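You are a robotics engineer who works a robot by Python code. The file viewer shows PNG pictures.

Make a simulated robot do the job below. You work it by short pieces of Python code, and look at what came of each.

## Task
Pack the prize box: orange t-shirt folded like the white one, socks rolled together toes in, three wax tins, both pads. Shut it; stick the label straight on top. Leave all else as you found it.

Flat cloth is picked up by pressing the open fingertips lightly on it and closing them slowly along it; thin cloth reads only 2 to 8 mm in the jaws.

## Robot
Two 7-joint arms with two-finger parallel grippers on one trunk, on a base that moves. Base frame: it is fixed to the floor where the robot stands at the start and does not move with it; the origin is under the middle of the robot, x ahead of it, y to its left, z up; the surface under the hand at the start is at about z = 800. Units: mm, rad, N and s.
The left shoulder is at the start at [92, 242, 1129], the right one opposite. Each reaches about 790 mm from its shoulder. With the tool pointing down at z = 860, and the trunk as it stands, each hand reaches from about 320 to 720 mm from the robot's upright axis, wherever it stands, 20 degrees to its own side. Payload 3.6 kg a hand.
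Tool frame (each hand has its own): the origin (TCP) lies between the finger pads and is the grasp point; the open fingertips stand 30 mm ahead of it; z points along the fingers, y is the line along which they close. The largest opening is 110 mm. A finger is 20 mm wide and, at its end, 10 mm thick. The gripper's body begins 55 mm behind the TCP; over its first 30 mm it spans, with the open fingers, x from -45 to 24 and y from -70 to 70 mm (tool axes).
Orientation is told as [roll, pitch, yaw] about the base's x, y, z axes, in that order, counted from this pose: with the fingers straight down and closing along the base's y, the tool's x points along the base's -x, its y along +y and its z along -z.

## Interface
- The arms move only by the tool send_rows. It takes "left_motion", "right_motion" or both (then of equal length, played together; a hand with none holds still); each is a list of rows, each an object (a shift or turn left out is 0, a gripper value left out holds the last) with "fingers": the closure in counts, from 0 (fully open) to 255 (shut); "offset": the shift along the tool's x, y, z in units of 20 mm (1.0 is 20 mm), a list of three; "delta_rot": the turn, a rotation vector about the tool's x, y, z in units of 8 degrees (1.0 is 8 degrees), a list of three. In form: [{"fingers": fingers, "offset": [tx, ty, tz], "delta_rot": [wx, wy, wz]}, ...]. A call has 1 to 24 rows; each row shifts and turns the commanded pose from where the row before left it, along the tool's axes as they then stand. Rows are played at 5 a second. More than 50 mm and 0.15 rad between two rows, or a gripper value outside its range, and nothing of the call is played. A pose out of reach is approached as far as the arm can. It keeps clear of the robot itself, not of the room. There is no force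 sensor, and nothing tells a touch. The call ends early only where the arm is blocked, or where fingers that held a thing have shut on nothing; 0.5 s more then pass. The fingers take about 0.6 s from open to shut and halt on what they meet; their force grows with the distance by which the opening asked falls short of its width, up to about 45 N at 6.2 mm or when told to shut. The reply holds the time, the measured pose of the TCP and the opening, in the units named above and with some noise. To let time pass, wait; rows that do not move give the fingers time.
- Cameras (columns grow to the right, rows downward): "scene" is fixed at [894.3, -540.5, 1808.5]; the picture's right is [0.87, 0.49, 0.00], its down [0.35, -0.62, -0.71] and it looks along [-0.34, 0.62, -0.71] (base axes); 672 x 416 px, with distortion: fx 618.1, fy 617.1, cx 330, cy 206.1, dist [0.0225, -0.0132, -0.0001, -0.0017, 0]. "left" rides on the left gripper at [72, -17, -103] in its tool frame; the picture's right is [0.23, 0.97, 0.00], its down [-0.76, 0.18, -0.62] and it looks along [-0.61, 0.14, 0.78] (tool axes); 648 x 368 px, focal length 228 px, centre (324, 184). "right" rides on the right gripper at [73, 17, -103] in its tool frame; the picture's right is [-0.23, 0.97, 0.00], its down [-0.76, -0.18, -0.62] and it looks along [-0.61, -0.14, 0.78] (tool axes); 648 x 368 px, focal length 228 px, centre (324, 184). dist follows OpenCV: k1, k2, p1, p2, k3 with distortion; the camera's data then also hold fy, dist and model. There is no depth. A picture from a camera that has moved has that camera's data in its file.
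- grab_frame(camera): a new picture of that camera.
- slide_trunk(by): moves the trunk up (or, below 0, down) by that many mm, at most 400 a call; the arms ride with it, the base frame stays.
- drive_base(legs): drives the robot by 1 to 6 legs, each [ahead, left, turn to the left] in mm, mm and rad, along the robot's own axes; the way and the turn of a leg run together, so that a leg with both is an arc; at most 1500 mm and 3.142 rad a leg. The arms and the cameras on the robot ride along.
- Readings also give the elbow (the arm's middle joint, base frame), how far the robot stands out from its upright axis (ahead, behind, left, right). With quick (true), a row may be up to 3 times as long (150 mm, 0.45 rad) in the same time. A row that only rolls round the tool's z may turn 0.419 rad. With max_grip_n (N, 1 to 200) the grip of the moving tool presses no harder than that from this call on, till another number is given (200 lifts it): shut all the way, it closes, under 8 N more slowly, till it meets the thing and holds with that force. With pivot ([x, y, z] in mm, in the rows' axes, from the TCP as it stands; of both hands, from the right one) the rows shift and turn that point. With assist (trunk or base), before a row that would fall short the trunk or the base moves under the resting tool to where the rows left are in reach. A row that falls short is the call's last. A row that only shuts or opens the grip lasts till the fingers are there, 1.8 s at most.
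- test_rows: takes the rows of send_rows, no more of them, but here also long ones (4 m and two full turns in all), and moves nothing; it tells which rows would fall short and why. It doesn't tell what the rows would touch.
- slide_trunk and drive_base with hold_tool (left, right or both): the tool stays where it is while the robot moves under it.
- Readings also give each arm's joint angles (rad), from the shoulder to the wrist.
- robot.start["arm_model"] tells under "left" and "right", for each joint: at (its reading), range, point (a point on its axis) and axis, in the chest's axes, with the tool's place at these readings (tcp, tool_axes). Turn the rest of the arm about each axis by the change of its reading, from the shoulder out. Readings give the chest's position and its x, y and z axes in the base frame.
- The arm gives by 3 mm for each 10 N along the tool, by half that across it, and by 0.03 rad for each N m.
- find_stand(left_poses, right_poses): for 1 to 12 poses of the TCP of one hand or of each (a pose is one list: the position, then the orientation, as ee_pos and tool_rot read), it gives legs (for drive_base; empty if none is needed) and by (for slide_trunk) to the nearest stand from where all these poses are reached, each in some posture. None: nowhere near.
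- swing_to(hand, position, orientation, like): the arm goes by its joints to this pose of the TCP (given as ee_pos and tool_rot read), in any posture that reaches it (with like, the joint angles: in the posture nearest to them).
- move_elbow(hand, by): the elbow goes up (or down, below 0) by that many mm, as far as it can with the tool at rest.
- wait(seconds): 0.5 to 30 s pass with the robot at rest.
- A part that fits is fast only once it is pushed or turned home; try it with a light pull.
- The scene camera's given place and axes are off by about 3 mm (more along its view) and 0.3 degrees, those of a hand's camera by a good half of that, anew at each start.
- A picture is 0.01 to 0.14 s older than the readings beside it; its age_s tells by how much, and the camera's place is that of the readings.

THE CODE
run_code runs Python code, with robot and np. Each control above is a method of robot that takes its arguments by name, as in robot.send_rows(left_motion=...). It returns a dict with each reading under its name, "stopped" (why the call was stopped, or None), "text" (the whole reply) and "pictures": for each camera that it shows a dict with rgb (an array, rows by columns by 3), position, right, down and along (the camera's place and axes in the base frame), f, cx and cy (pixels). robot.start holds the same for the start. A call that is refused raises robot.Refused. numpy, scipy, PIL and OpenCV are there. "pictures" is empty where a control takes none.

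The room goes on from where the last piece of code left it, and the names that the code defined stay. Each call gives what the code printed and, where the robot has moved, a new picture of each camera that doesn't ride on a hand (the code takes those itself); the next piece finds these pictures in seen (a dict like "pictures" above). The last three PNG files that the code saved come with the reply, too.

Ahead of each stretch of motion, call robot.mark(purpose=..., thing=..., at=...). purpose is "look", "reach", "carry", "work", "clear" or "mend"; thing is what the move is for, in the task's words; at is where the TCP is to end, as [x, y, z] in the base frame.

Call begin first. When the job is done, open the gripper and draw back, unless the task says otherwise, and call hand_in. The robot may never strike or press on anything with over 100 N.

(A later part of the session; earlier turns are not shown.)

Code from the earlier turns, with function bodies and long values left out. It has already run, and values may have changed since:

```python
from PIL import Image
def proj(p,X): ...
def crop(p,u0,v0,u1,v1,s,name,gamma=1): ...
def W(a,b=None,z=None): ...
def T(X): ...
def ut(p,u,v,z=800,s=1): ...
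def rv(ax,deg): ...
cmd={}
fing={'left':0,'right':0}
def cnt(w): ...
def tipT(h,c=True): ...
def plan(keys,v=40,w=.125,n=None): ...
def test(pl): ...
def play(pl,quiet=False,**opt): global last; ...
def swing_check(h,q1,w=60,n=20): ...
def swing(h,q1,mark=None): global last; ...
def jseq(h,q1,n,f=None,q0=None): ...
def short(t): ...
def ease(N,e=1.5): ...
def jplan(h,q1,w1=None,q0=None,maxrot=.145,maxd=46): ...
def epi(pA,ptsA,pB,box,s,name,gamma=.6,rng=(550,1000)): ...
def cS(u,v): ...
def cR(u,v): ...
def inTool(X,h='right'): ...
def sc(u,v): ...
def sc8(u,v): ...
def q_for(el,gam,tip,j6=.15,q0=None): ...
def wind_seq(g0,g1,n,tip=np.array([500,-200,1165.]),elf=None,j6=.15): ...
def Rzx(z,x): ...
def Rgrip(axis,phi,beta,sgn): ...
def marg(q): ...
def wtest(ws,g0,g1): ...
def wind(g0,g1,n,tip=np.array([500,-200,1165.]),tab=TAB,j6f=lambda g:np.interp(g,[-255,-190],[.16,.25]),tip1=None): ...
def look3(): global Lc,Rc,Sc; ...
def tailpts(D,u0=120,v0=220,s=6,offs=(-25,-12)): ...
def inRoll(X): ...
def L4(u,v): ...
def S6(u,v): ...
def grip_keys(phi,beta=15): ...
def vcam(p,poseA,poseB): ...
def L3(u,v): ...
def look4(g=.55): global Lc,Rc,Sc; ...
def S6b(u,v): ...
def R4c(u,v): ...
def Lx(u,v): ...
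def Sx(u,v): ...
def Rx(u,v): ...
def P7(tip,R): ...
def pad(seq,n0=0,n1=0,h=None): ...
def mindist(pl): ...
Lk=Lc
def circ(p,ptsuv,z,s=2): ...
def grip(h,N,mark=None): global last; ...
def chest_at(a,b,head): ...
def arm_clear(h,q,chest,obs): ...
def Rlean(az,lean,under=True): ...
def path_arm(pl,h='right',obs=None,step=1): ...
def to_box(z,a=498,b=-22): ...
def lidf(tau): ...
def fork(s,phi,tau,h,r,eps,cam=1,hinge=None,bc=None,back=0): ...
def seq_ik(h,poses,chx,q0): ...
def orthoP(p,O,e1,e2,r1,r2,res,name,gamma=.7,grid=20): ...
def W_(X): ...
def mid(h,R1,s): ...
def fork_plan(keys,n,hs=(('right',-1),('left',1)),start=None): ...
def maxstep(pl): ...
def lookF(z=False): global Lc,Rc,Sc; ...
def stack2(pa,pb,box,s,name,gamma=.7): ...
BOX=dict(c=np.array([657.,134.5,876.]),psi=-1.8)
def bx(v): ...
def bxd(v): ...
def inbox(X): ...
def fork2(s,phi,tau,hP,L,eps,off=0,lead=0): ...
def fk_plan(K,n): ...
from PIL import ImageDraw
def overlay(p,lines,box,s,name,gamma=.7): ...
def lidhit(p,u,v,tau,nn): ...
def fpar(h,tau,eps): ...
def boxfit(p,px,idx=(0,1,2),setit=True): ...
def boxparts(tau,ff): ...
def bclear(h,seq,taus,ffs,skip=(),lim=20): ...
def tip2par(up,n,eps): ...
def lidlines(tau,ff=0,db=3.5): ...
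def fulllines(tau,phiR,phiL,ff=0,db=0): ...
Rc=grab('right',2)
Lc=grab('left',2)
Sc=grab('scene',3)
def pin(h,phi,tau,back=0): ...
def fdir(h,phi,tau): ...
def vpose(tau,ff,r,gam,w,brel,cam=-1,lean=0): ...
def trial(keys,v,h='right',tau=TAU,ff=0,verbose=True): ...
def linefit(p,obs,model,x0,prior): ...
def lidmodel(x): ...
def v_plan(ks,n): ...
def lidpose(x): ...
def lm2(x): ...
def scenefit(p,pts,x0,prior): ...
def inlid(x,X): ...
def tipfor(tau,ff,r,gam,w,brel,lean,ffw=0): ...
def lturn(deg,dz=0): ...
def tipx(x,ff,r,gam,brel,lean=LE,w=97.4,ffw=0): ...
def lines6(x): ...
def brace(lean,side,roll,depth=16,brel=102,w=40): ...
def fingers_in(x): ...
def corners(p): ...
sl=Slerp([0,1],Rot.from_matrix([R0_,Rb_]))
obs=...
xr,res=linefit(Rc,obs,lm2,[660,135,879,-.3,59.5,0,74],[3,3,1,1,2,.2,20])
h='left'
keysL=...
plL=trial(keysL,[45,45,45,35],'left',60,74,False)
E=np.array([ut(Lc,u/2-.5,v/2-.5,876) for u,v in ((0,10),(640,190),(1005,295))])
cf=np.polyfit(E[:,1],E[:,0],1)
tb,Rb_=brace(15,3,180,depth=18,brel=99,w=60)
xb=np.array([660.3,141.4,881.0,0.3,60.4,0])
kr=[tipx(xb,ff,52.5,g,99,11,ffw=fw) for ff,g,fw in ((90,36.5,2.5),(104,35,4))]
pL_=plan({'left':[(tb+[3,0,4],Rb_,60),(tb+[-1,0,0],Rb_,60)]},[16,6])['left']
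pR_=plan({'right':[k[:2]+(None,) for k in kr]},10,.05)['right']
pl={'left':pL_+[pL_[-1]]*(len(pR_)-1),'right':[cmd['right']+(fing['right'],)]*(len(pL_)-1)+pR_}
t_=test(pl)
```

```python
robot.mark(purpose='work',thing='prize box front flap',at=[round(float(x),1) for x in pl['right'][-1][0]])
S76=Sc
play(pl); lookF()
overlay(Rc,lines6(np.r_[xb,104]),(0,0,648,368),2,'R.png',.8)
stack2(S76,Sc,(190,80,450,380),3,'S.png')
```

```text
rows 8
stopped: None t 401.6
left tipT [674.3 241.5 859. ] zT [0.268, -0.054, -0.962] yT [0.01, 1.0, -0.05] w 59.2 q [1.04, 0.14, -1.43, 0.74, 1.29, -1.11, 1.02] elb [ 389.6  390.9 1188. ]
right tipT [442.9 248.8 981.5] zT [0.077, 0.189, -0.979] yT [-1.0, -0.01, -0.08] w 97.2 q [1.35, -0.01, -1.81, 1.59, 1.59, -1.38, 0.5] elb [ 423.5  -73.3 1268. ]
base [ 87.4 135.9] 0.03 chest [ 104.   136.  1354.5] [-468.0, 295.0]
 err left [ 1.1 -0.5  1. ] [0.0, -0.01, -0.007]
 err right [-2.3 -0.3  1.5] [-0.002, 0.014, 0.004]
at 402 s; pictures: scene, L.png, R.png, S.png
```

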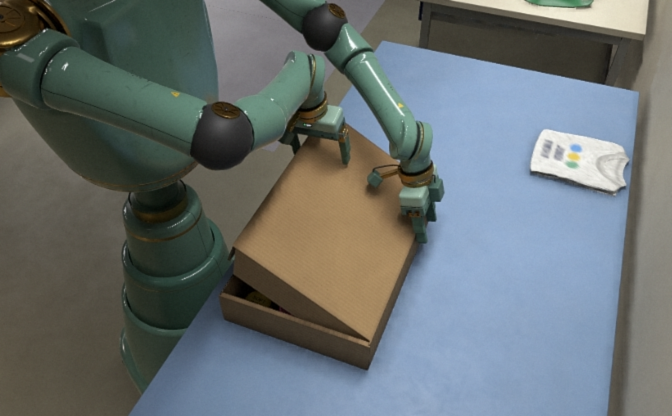

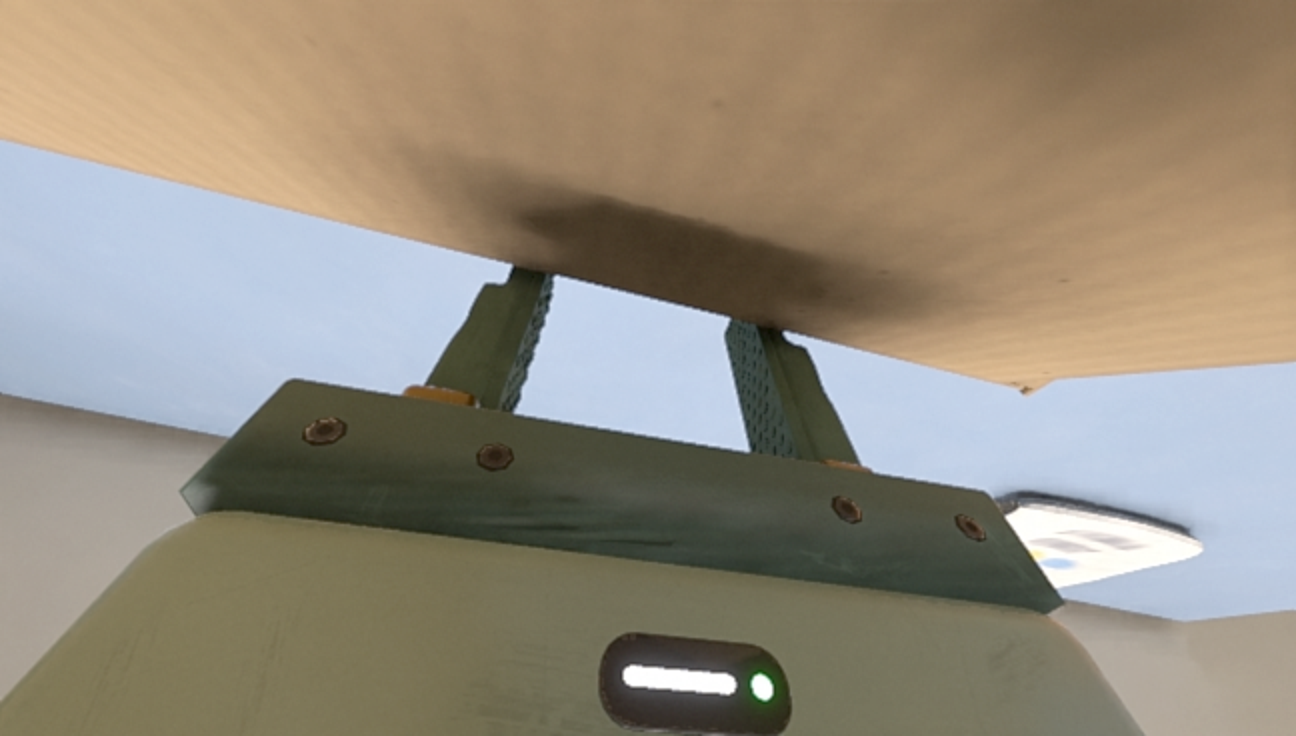

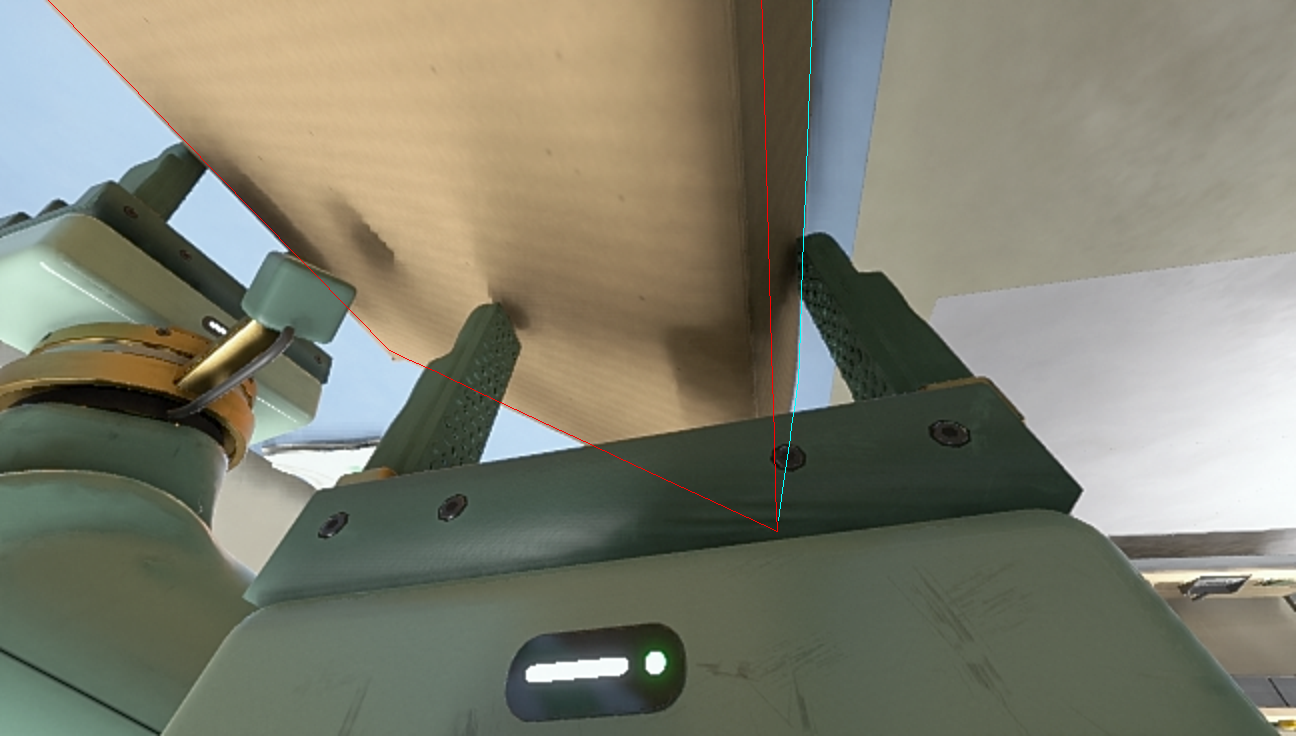

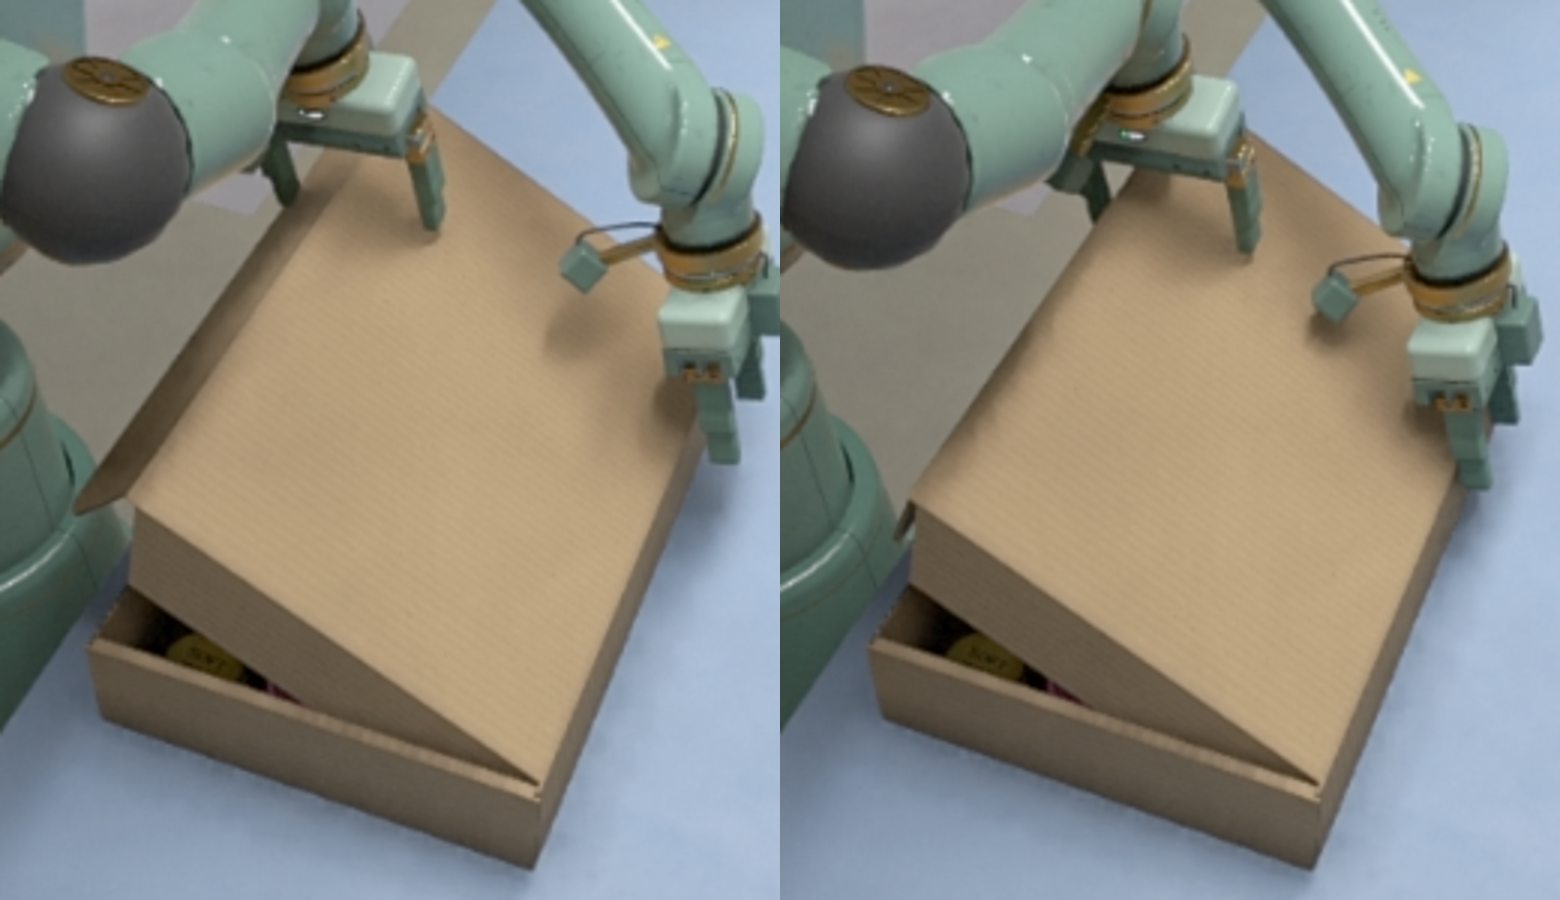

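```python
def xat(tau): x=xb.copy(); x[4]=tau; return x
kr=[tipx(xat(t),104,52.5,34,99,11,ffw=3.5) for t in (64,68,72,74.5)]
pl=plan({'right':[k[:2]+(None,) for k in kr]},14,.06); t_=test(pl); print(len(pl['right']),short(t_))
if 'every row is in reach' in t_:
    robot.mark(purpose='work',thing='prize box lid',at=[round(float(x),1) for x in pl['right'][-1][0]])
    play(pl); lookF()
    P=lidpose(np.r_[xb[:4],90,0]); wall=[([P(289.5,-209,0),P(289.5,209,0)],'yellow'),([P(292.5,-222,0),P(292.5,222,0)],'yellow')]
    overlay(Rc,lines6(np.r_[xat(74.5),104])+wall,(220,0,520,240),4,'R.png',.7)
    crop(Sc,190,130,450,380,4,'S.png',.7)
```

```text
6 OK
rows 6
stopped: None t 403.1
left tipT [674.5 241.6 859. ] zT [0.268, -0.052, -0.962] yT [0.01, 1.0, -0.05] w 59.2 q [1.04, 0.14, -1.43, 0.74, 1.29, -1.12, 1.02] elb [ 389.6  390.9 1188. ]
right tipT [425.5 249.  924.8] zT [0.298, 0.199, -0.934] yT [-0.95, -0.01, -0.31] w 96.9 q [1.24, -0.05, -1.96, 1.65, 1.16, -1.38, 0.77] elb [ 408.6  -61.5 1230.1]
base [ 87.4 135.9] 0.03 chest [ 104.2  136.  1354.5] [-468.0, 295.0]
 err left [ 1.3 -0.4  1. ] [0.002, -0.01, -0.006]
 err right [-2.  -0.   1.7] [0.006, 0.013, 0.003]
at 403 s; pictures: scene, L.png, R.png, S.png
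```

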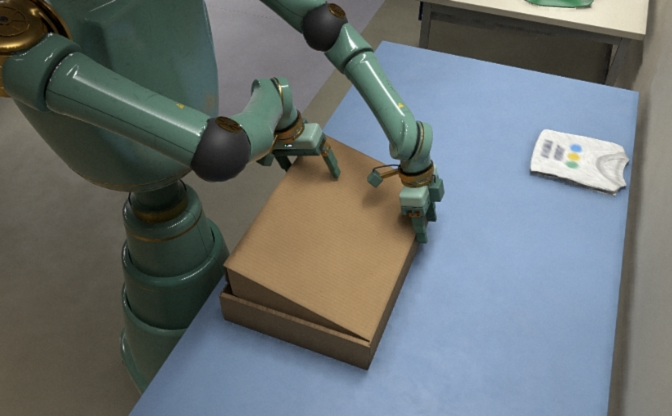

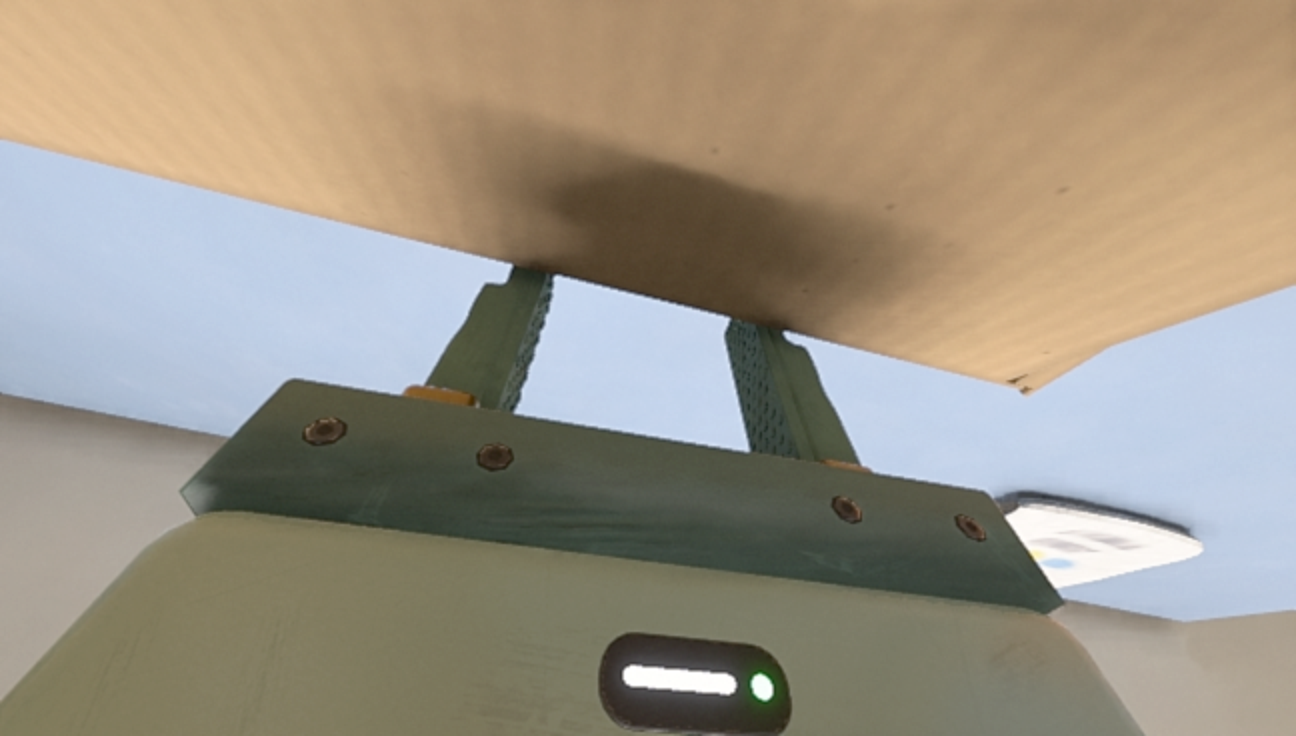

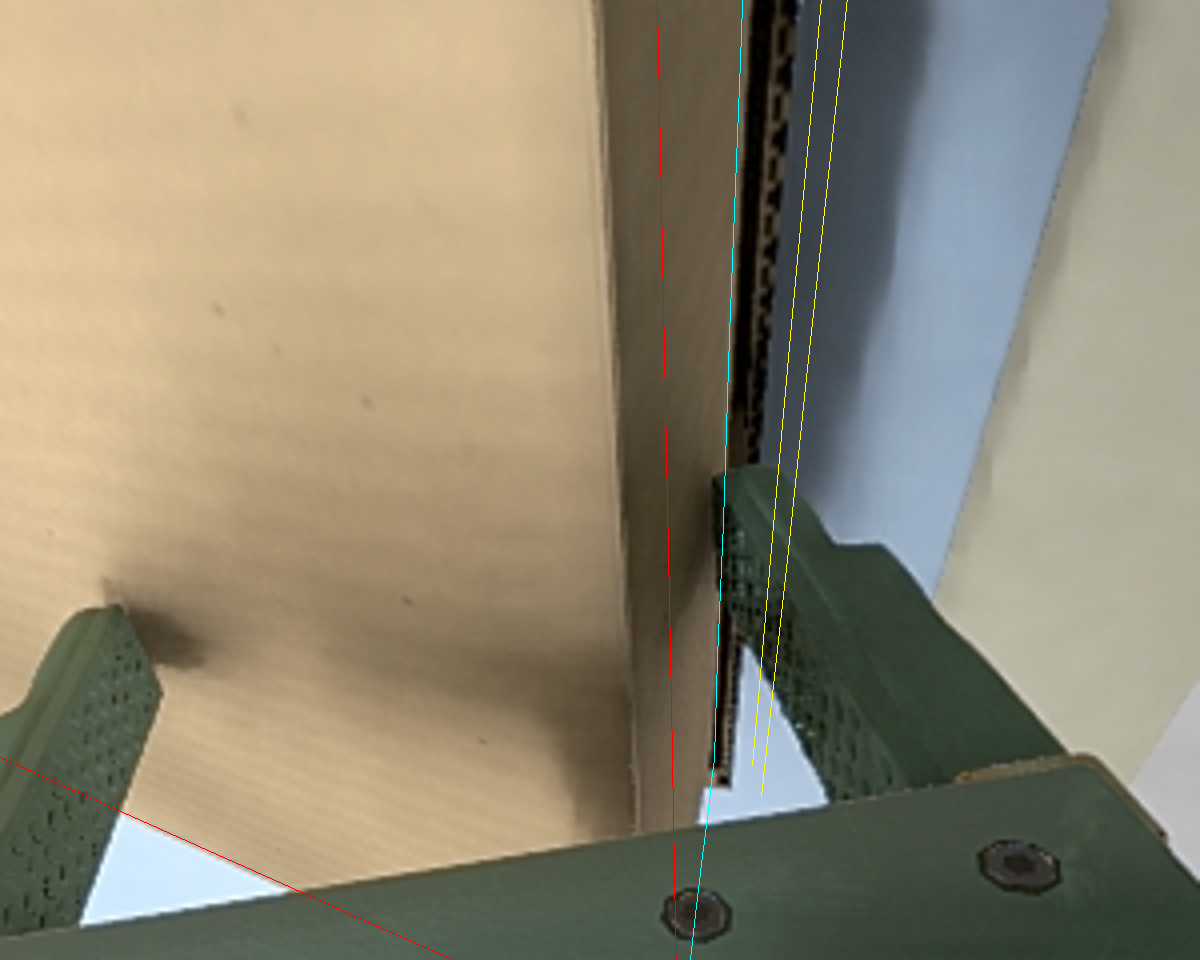

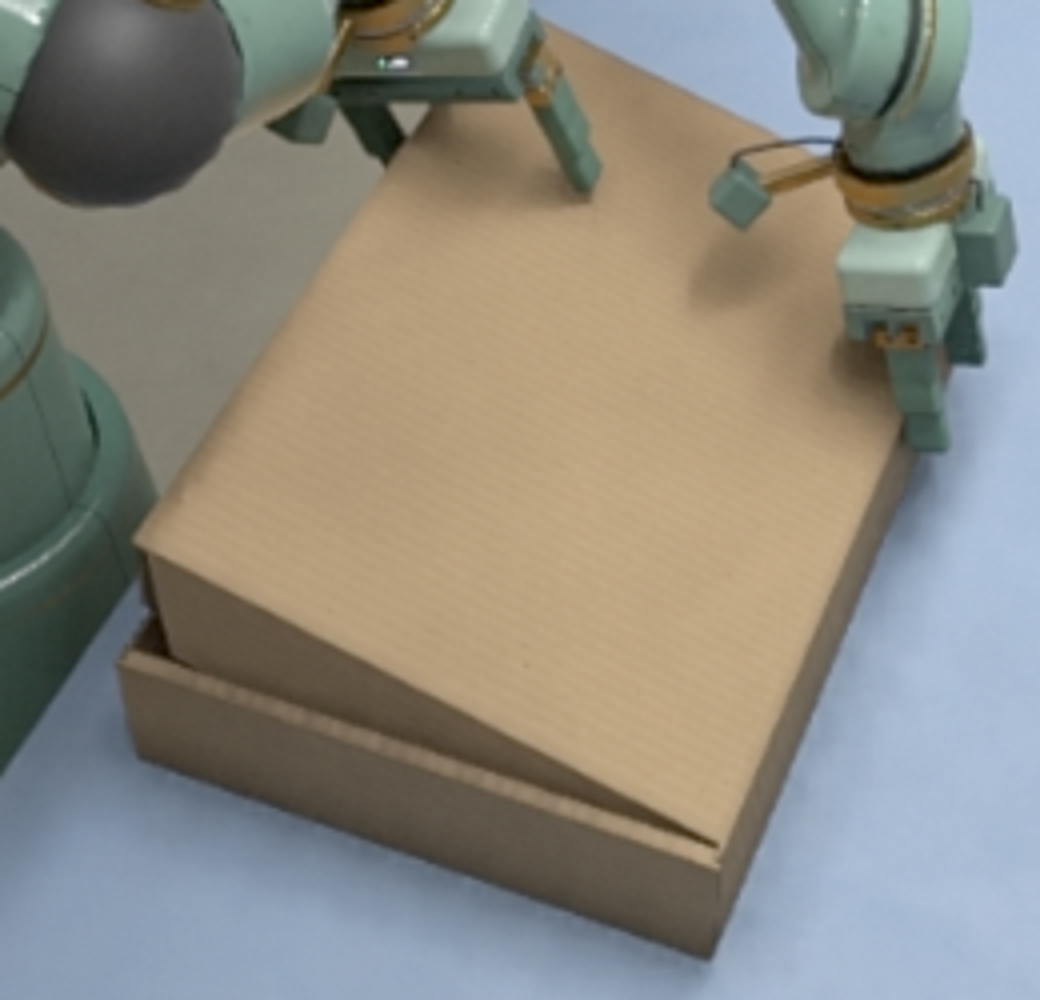

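```python
kr=[tipx(xat(t),ff,52.5,34,99,11,ffw=3.5) for t,ff in ((75.2,106.3),(78.8,106.3))]
pl=plan({'right':[k[:2]+(None,) for k in kr]},[5,8],.06); t_=test(pl); print(len(pl['right']),short(t_))
if 'every row is in reach' in t_:
    robot.mark(purpose='work',thing='prize box front flap',at=[round(float(x),1) for x in pl['right'][-1][0]])
    play(pl); lookF()
    overlay(Rc,lines6(np.r_[xat(78.8),106]),(220,0,520,240),4,'R.png',.7)
    crop(Sc,190,130,450,380,4,'S.png',.7)
```

```text
4 OK
rows 4
stopped: None t 404.5
left tipT [674.5 241.6 859. ] zT [0.268, -0.052, -0.962] yT [0.01, 1.0, -0.05] w 58.8 q [1.04, 0.14, -1.43, 0.74, 1.29, -1.12, 1.02] elb [ 389.6  390.9 1188. ]
right tipT [424.6 249.  906.4] zT [0.369, 0.194, -0.909] yT [-0.93, -0.01, -0.38] w 96.9 q [1.19, -0.08, -2.01, 1.63, 1.04, -1.41, 0.83] elb [ 401.3  -55.6 1216.1]
base [ 87.4 135.9] 0.03 chest [ 104.2  136.1 1354.5] [-468.0, 295.0]
 err left [ 1.3 -0.4  1. ] [0.002, -0.01, -0.006]
 err right [-2.5 -0.   1.1] [0.0, 0.011, 0.001]
at 405 s; pictures: scene, L.png, R.png, S.png
```

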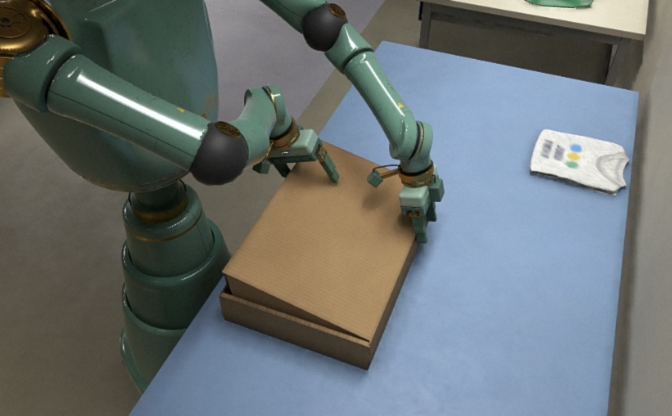

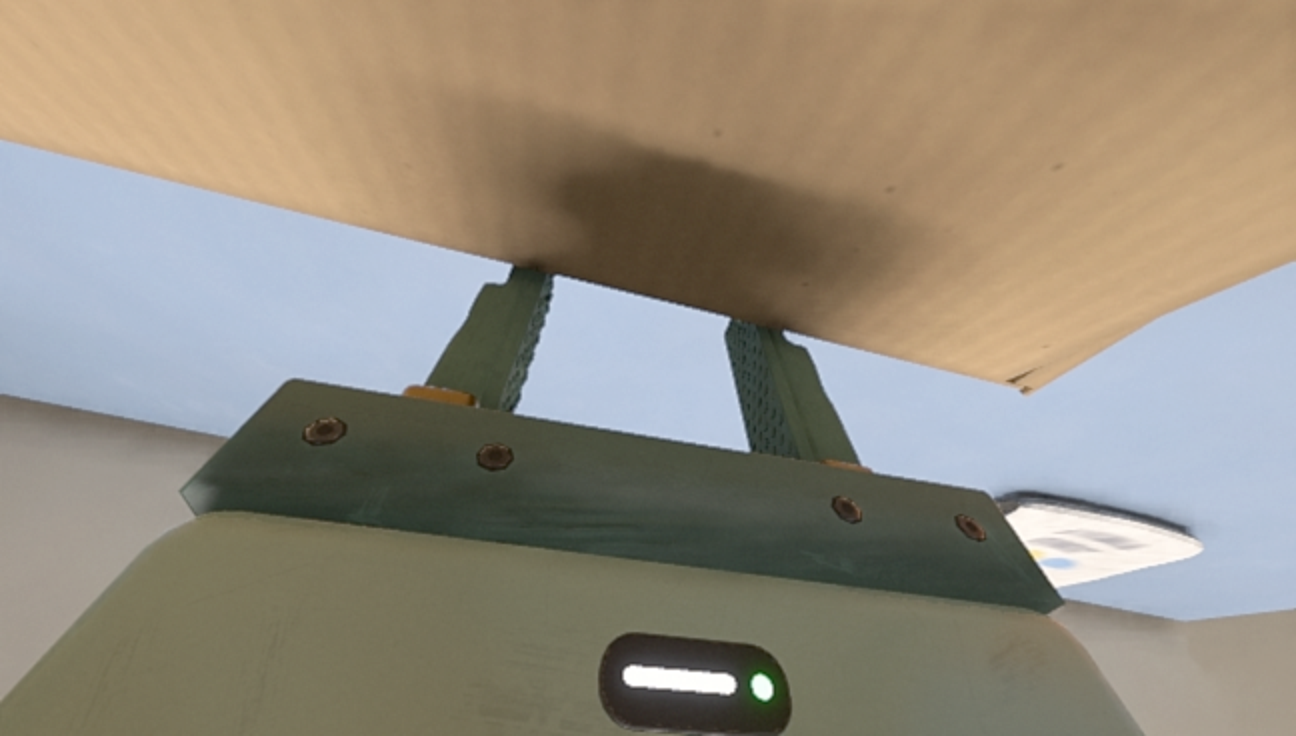

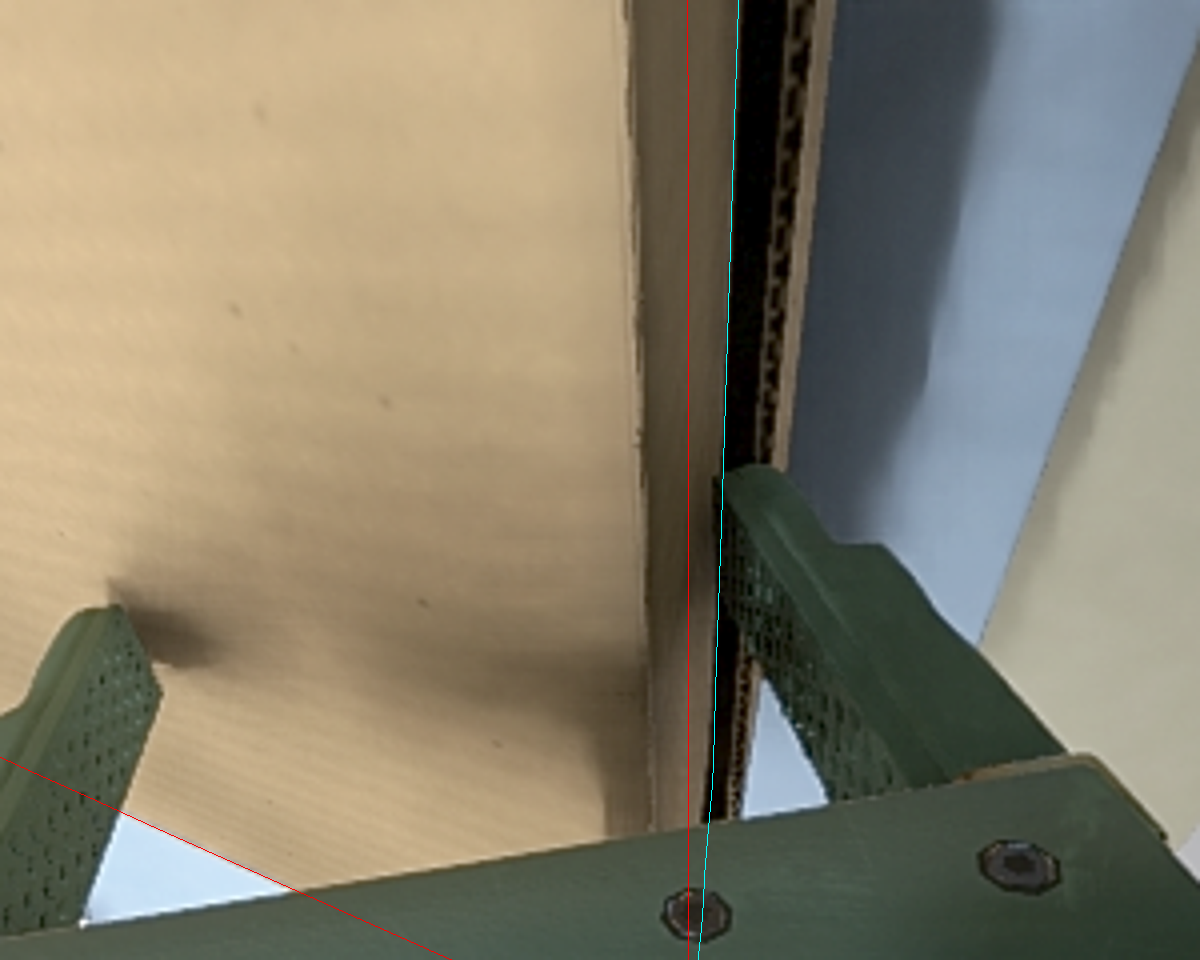

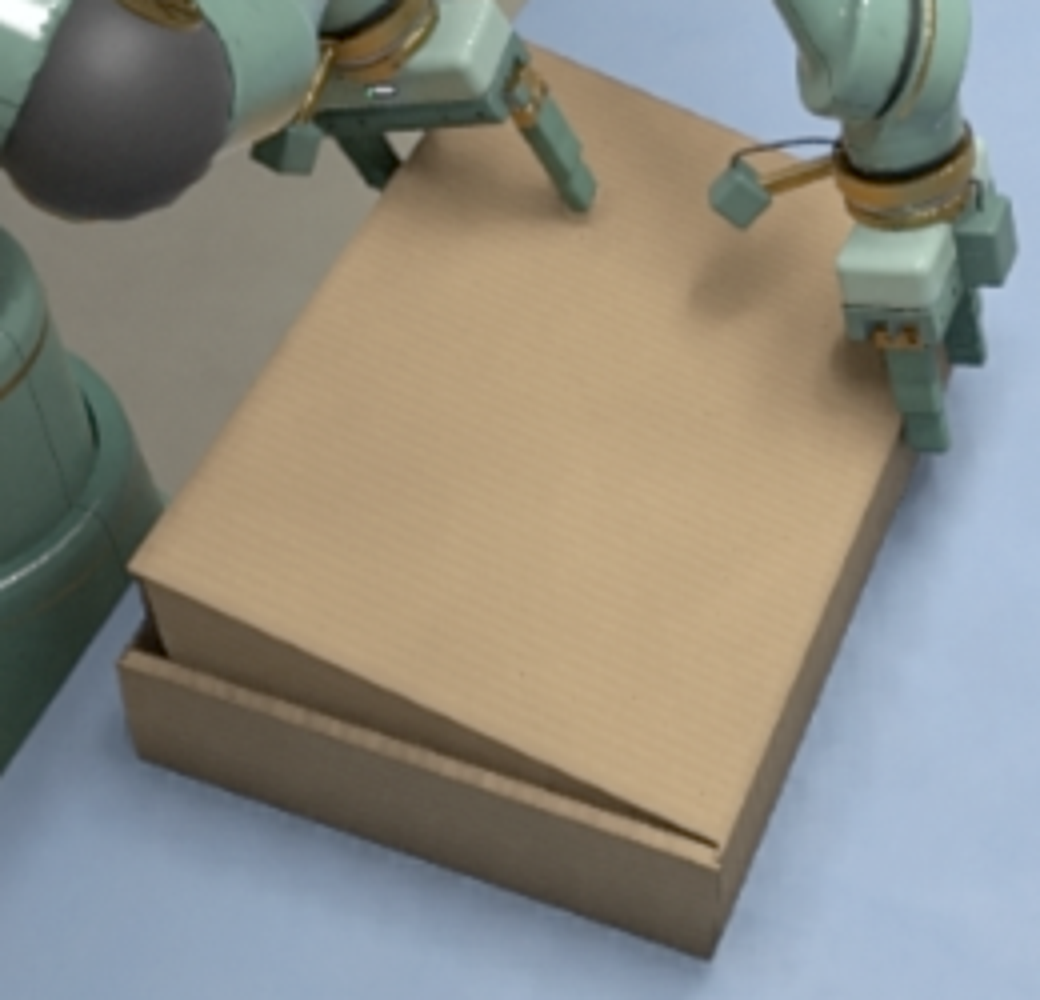

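```python
BS=dict(c=np.array([659.1,143.8,876.]),psi=.56); BOX.update(BS)
for tau in (76,77,78,79,80,90):
    up_,n=lidf(tau); print(tau,np.round(proj(Sc,W(bx(289*up_-1.5*n+np.array([0,-208,0]))))+.5,1), 'edge z',round(289*np.cos(np.radians(tau))-71*np.sin(np.radians(106-(90-tau))),1))
crop(Sc,210,255,260,315,14,'a.png',.6)
fingers_in(xat(78.8))
```

```text
76 [224.2 268.4] edge z -1.0
77 [223.9 270. ] edge z -5.9
78 [223.7 271.5] edge z -10.7
79 [223.5 273.1] edge z -15.6
80 [223.4 274.7] edge z -20.4
90 [224.5 290.8] edge z -68.2
front inner [[277.2, 118.6, 45.8], [275.0, 99.0, 49.0]]
rear inner [[196.2, 118.7, -7.5], [194.1, 99.1, -4.3]]
at 405 s; pictures: a.png
```

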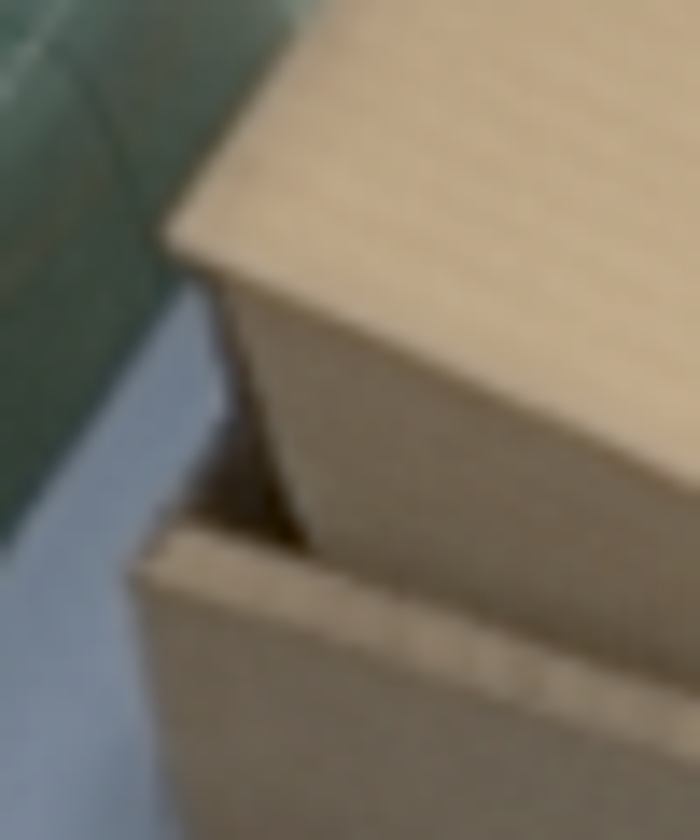

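```python
def rearx(x,u,gam,brel,lean,w=97.4,dn=0):
    a,b,z,psi,tau,roll=x[:6]; Rb=rv([0,0,1],psi); c=np.array([a,b,z]); up_,n=lidf(tau); yb=np.array([0,1.,0])
    _,R_,_=tipx(x,90,50,gam,brel,lean,w)
    C=c+Rb@(u*up_+(dn-1.5)*n+brel*yb); return C-T(R_@np.array([10,-w/2,0])),R_
ks=[rearx(xat(79.3),194,27,99,11),rearx(xat(83),195,13,99,9),rearx(xat(88),196,1,99,7),rearx(xat(90),196,-2,99,6,dn=5)]
for k in ks: print(k[0].round(1), T(k[1][:,2]).round(2))
pl=plan({'right':[k+(None,) for k in ks]},[10,14,14,7],.1); t_=test(pl); print(len(pl['right']),short(t_))
for p,R_,f in pl['right']:
    print([np.round(T(p+R_@np.array([10,yy,30]))-[660.3,0,877.5],1)[[0,2]].tolist() for yy in (58.7,48.7,-48.7)])
print(mindist({'right':pl['right'],'left':[cmd['left']+(cnt(60),)]*len(pl['right'])}))
```

```text
[422.1 249.  906.7] [ 0.3  0.2 -0.9]
[417.8 249.  902.7] [ 0.1  0.2 -1. ]
[415.2 249.  891.4] [-0.   0.1 -1. ]
[415.1 249.1 880.2] [-0.   0.1 -1. ]
8 OK
[[-290.0, 6.8], [-280.6, 10.2], [-189.1, 43.6]]
[[-294.3, 11.3], [-284.7, 14.0], [-191.0, 40.6]]
[[-297.9, 15.0], [-288.1, 16.9], [-192.5, 35.4]]
[[-300.9, 17.6], [-290.9, 18.6], [-194.0, 28.2]]
[[-303.4, 15.3], [-293.4, 15.3], [-196.0, 15.1]]
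[[-303.8, 10.5], [-293.8, 10.2], [-196.4, 7.8]]
[[-303.8, 6.0], [-293.8, 5.7], [-196.5, 2.5]]
[[-303.8, 3.7], [-293.9, 3.4], [-196.5, 0.0]]
(56, 7)
at 405 s; pictures: scene
```

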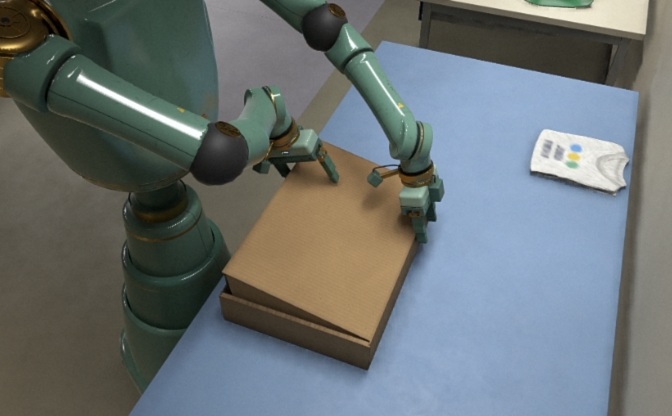

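```python
robot.mark(purpose='work',thing='prize box lid',at=[round(float(x),1) for x in pl['right'][-1][0]])
play(pl); lookF()
crop(Sc,190,130,450,380,4,'S.png',.7)
```

```text
rows 8
stopped: None t 406.4
left tipT [673.2 241.2 858.2] zT [0.264, -0.053, -0.963] yT [0.0, 1.0, -0.05] w 58.8 q [1.04, 0.14, -1.43, 0.74, 1.29, -1.12, 1.02] elb [ 388.8  391.1 1187.9]
right tipT [416.5 248.5 882.7] zT [-0.028, 0.103, -0.994] yT [-1.0, -0.01, 0.03] w 96.6 q [1.16, -0.12, -1.9, 1.31, 1.58, -1.32, 0.35] elb [ 394.9  -40.8 1210.9]
base [ 87.3 135.8] 0.03 chest [ 104.5  136.  1354.5] [-468.0, 295.0]
 err left [ 0.1 -0.7  0.2] [0.0, -0.006, -0.003]
 err right [ 1.4 -0.5  2.4] [-0.002, -0.007, 0.001]
at 406 s; pictures: scene, R.png, L.png, S.png
```

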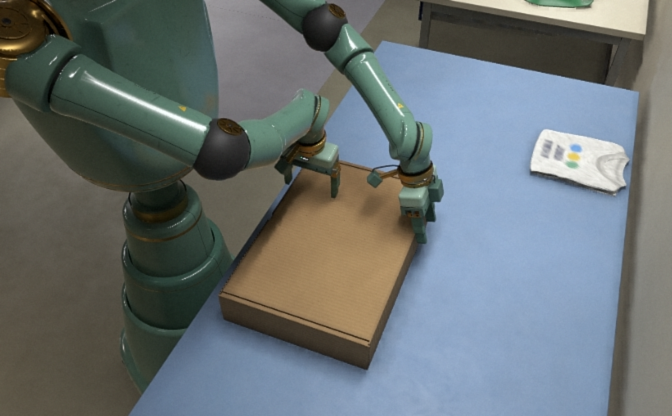

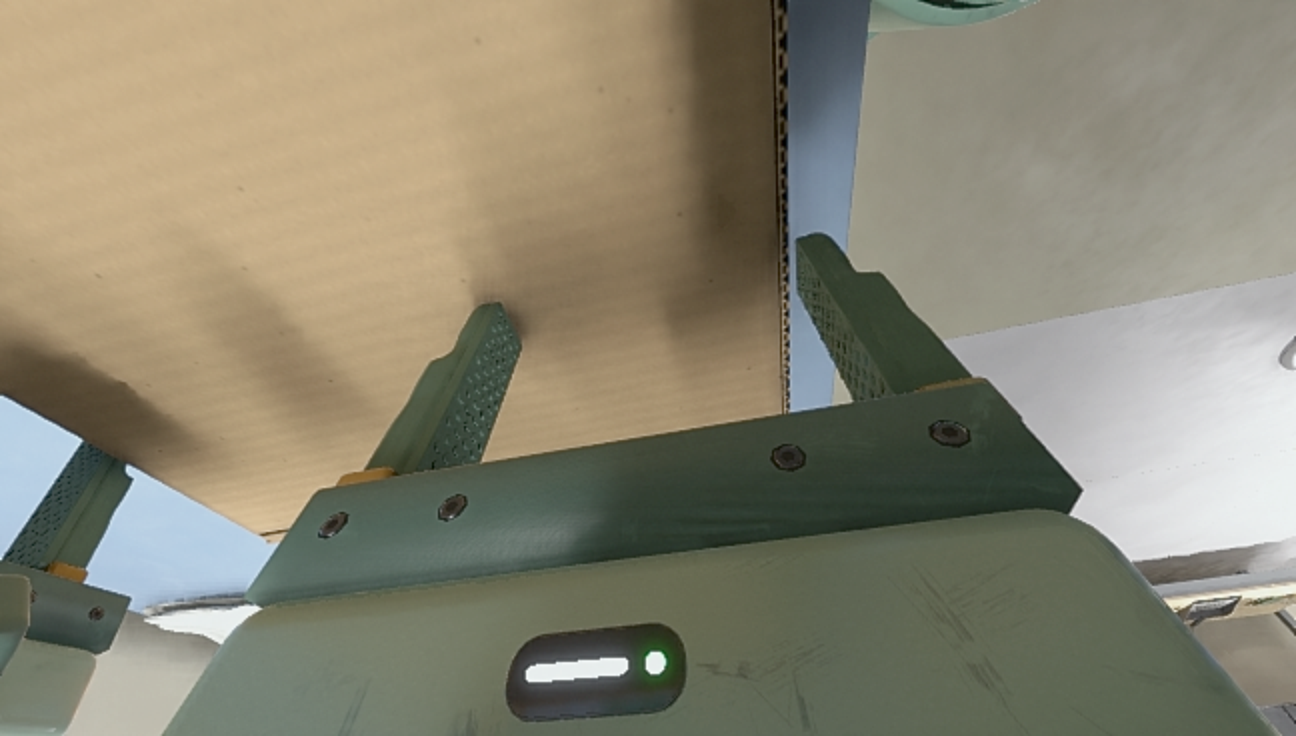

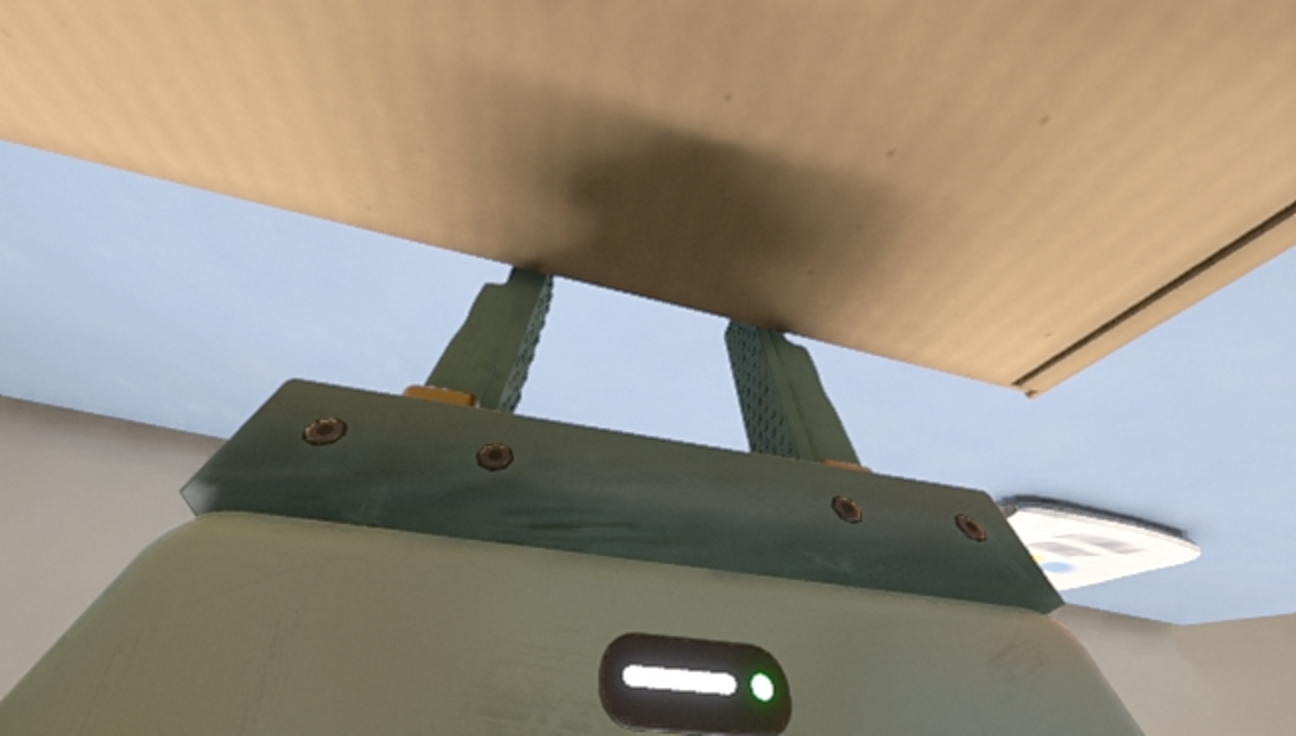

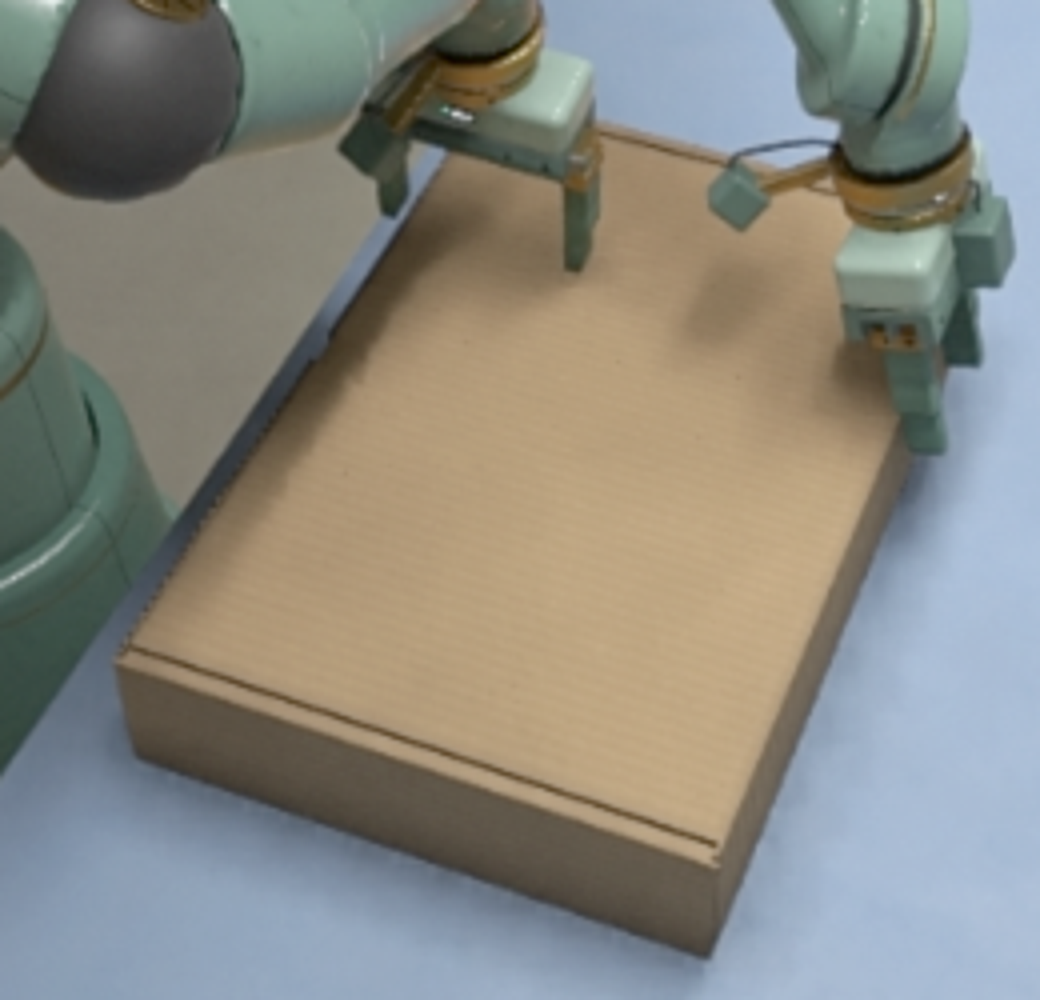

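```python
Sshut=Sc
corners(Sc)
print(proj(Sc,W([400,-400,871])))
crop(Lk,0,0,648,368,2,'Lk.png',.8)
```

```text
[131.5 463.2]
at 406 s; pictures: b.png, Lk.png
```

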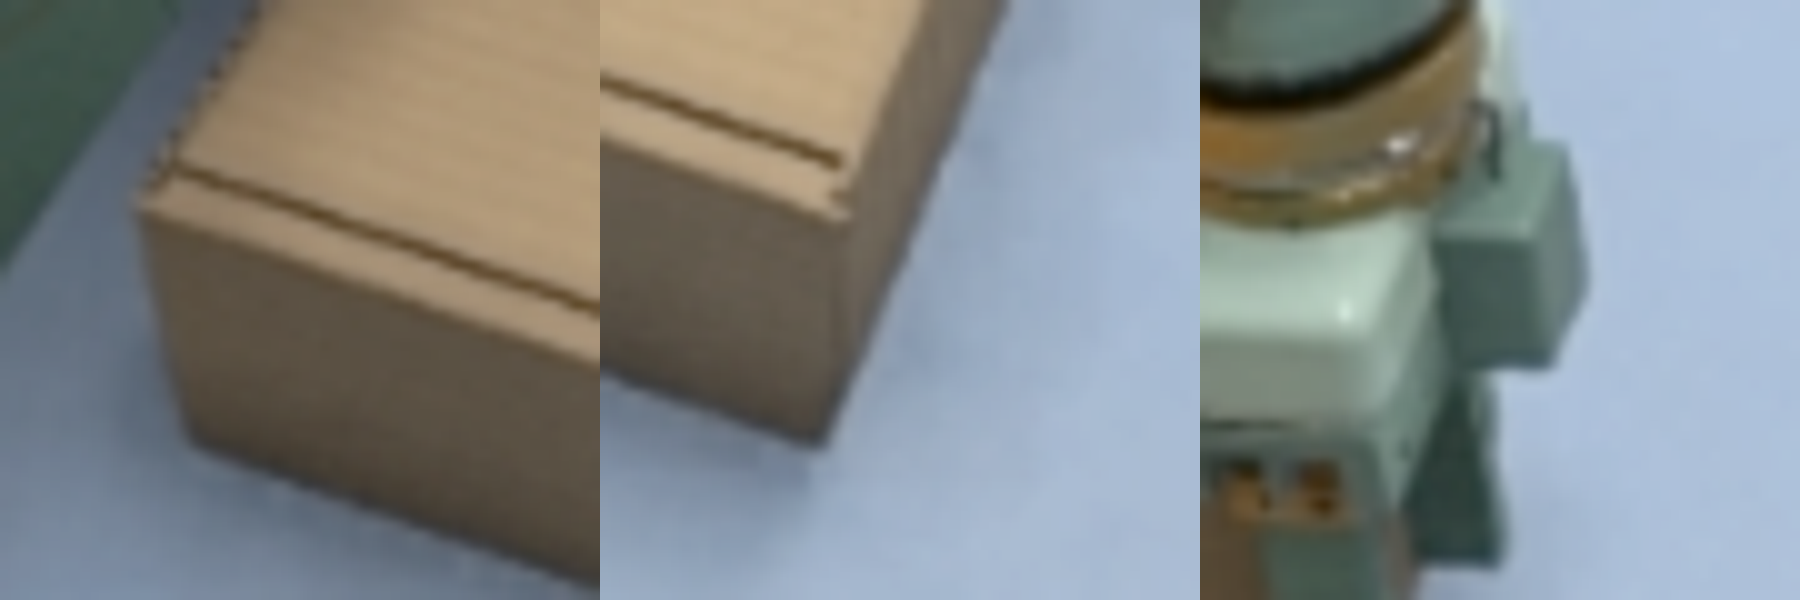

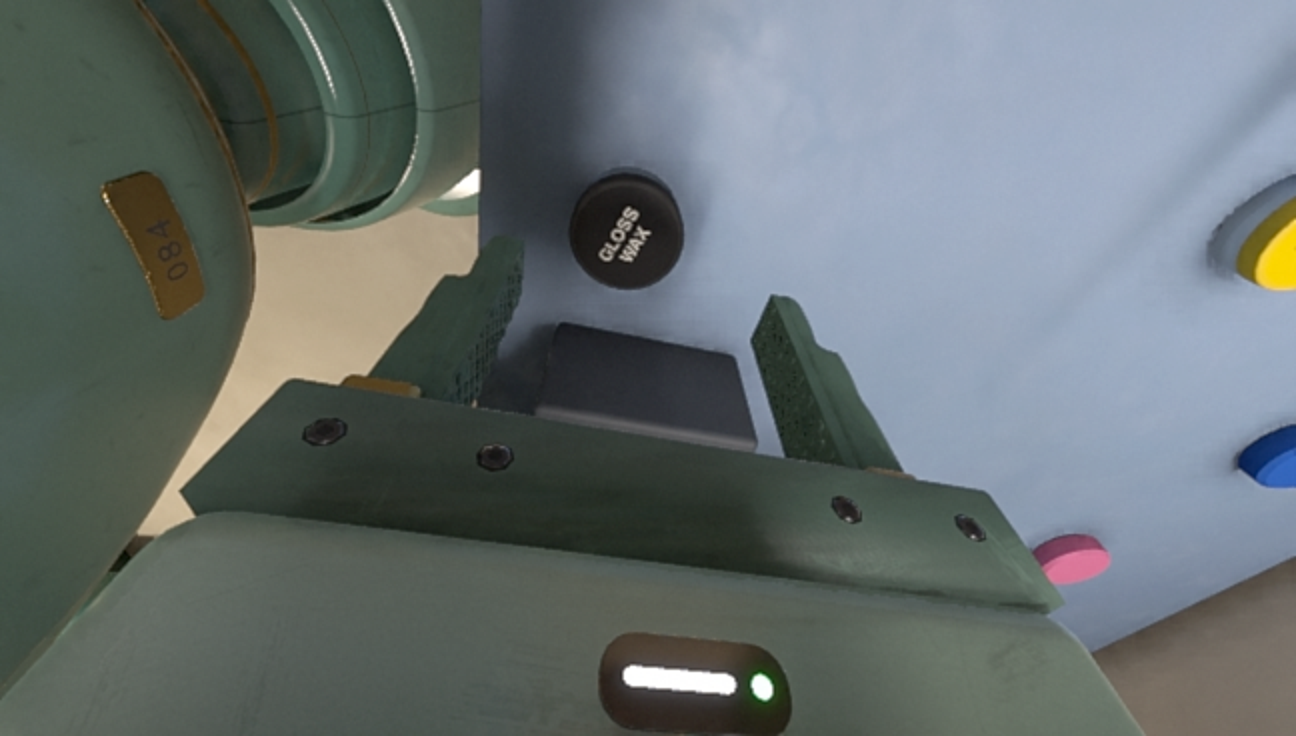

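```python
pics={k:v for k,v in list(globals().items()) if isinstance(v,dict) and 'rgb' in v and 'position' in v}
for k,v in robot.start['pictures'].items(): pics['start_'+k]=v
X=W([345,-400,871]); good=[]
for k,p in pics.items():
    uv=proj(p,X); H,W_w=p['rgb'].shape[:2]
    if 0<uv[0]<W_w and 0<uv[1]<(H if 'dist' in p else 230): good.append((round(np.linalg.norm(X-p['position'])),k,uv.round().tolist(),T(p['position']).round().tolist()))
good.sort()
for g in good: print(g)
im=Image.new('RGB',(1600,1200))
for i,(d,k,uv,_) in enumerate(good[:12]):
    p=pics[k]; r=int(max(25,228*110/d)); u,v=int(uv[0]),int(uv[1]); a=np.pad(p['rgb'],((200,200),(200,200),(0,0)))[v+200-r:v+200+r,u+200-r:u+200+r]
    t=Image.fromarray((255*(a/255.)**.75).astype(np.uint8)).resize((400,400),Image.BICUBIC); ImageDraw.Draw(t).text((4,4),k,fill='yellow'); im.paste(t,(400*(i%4),400*(i//4)))
im.save('a.png')
```

```text
(452, 'R0', [89.0, 179.0], [277.0, -32.0, 1124.0])
(452, 'start_right', [89.0, 179.0], [277.0, -32.0, 1124.0])
(595, 'Lp', [182.0, 100.0], [438.0, 40.0, 1261.0])
(1070, 'Lfk', [231.0, 110.0], [642.0, 581.0, 1177.0])
at 406 s; pictures: a.png
```

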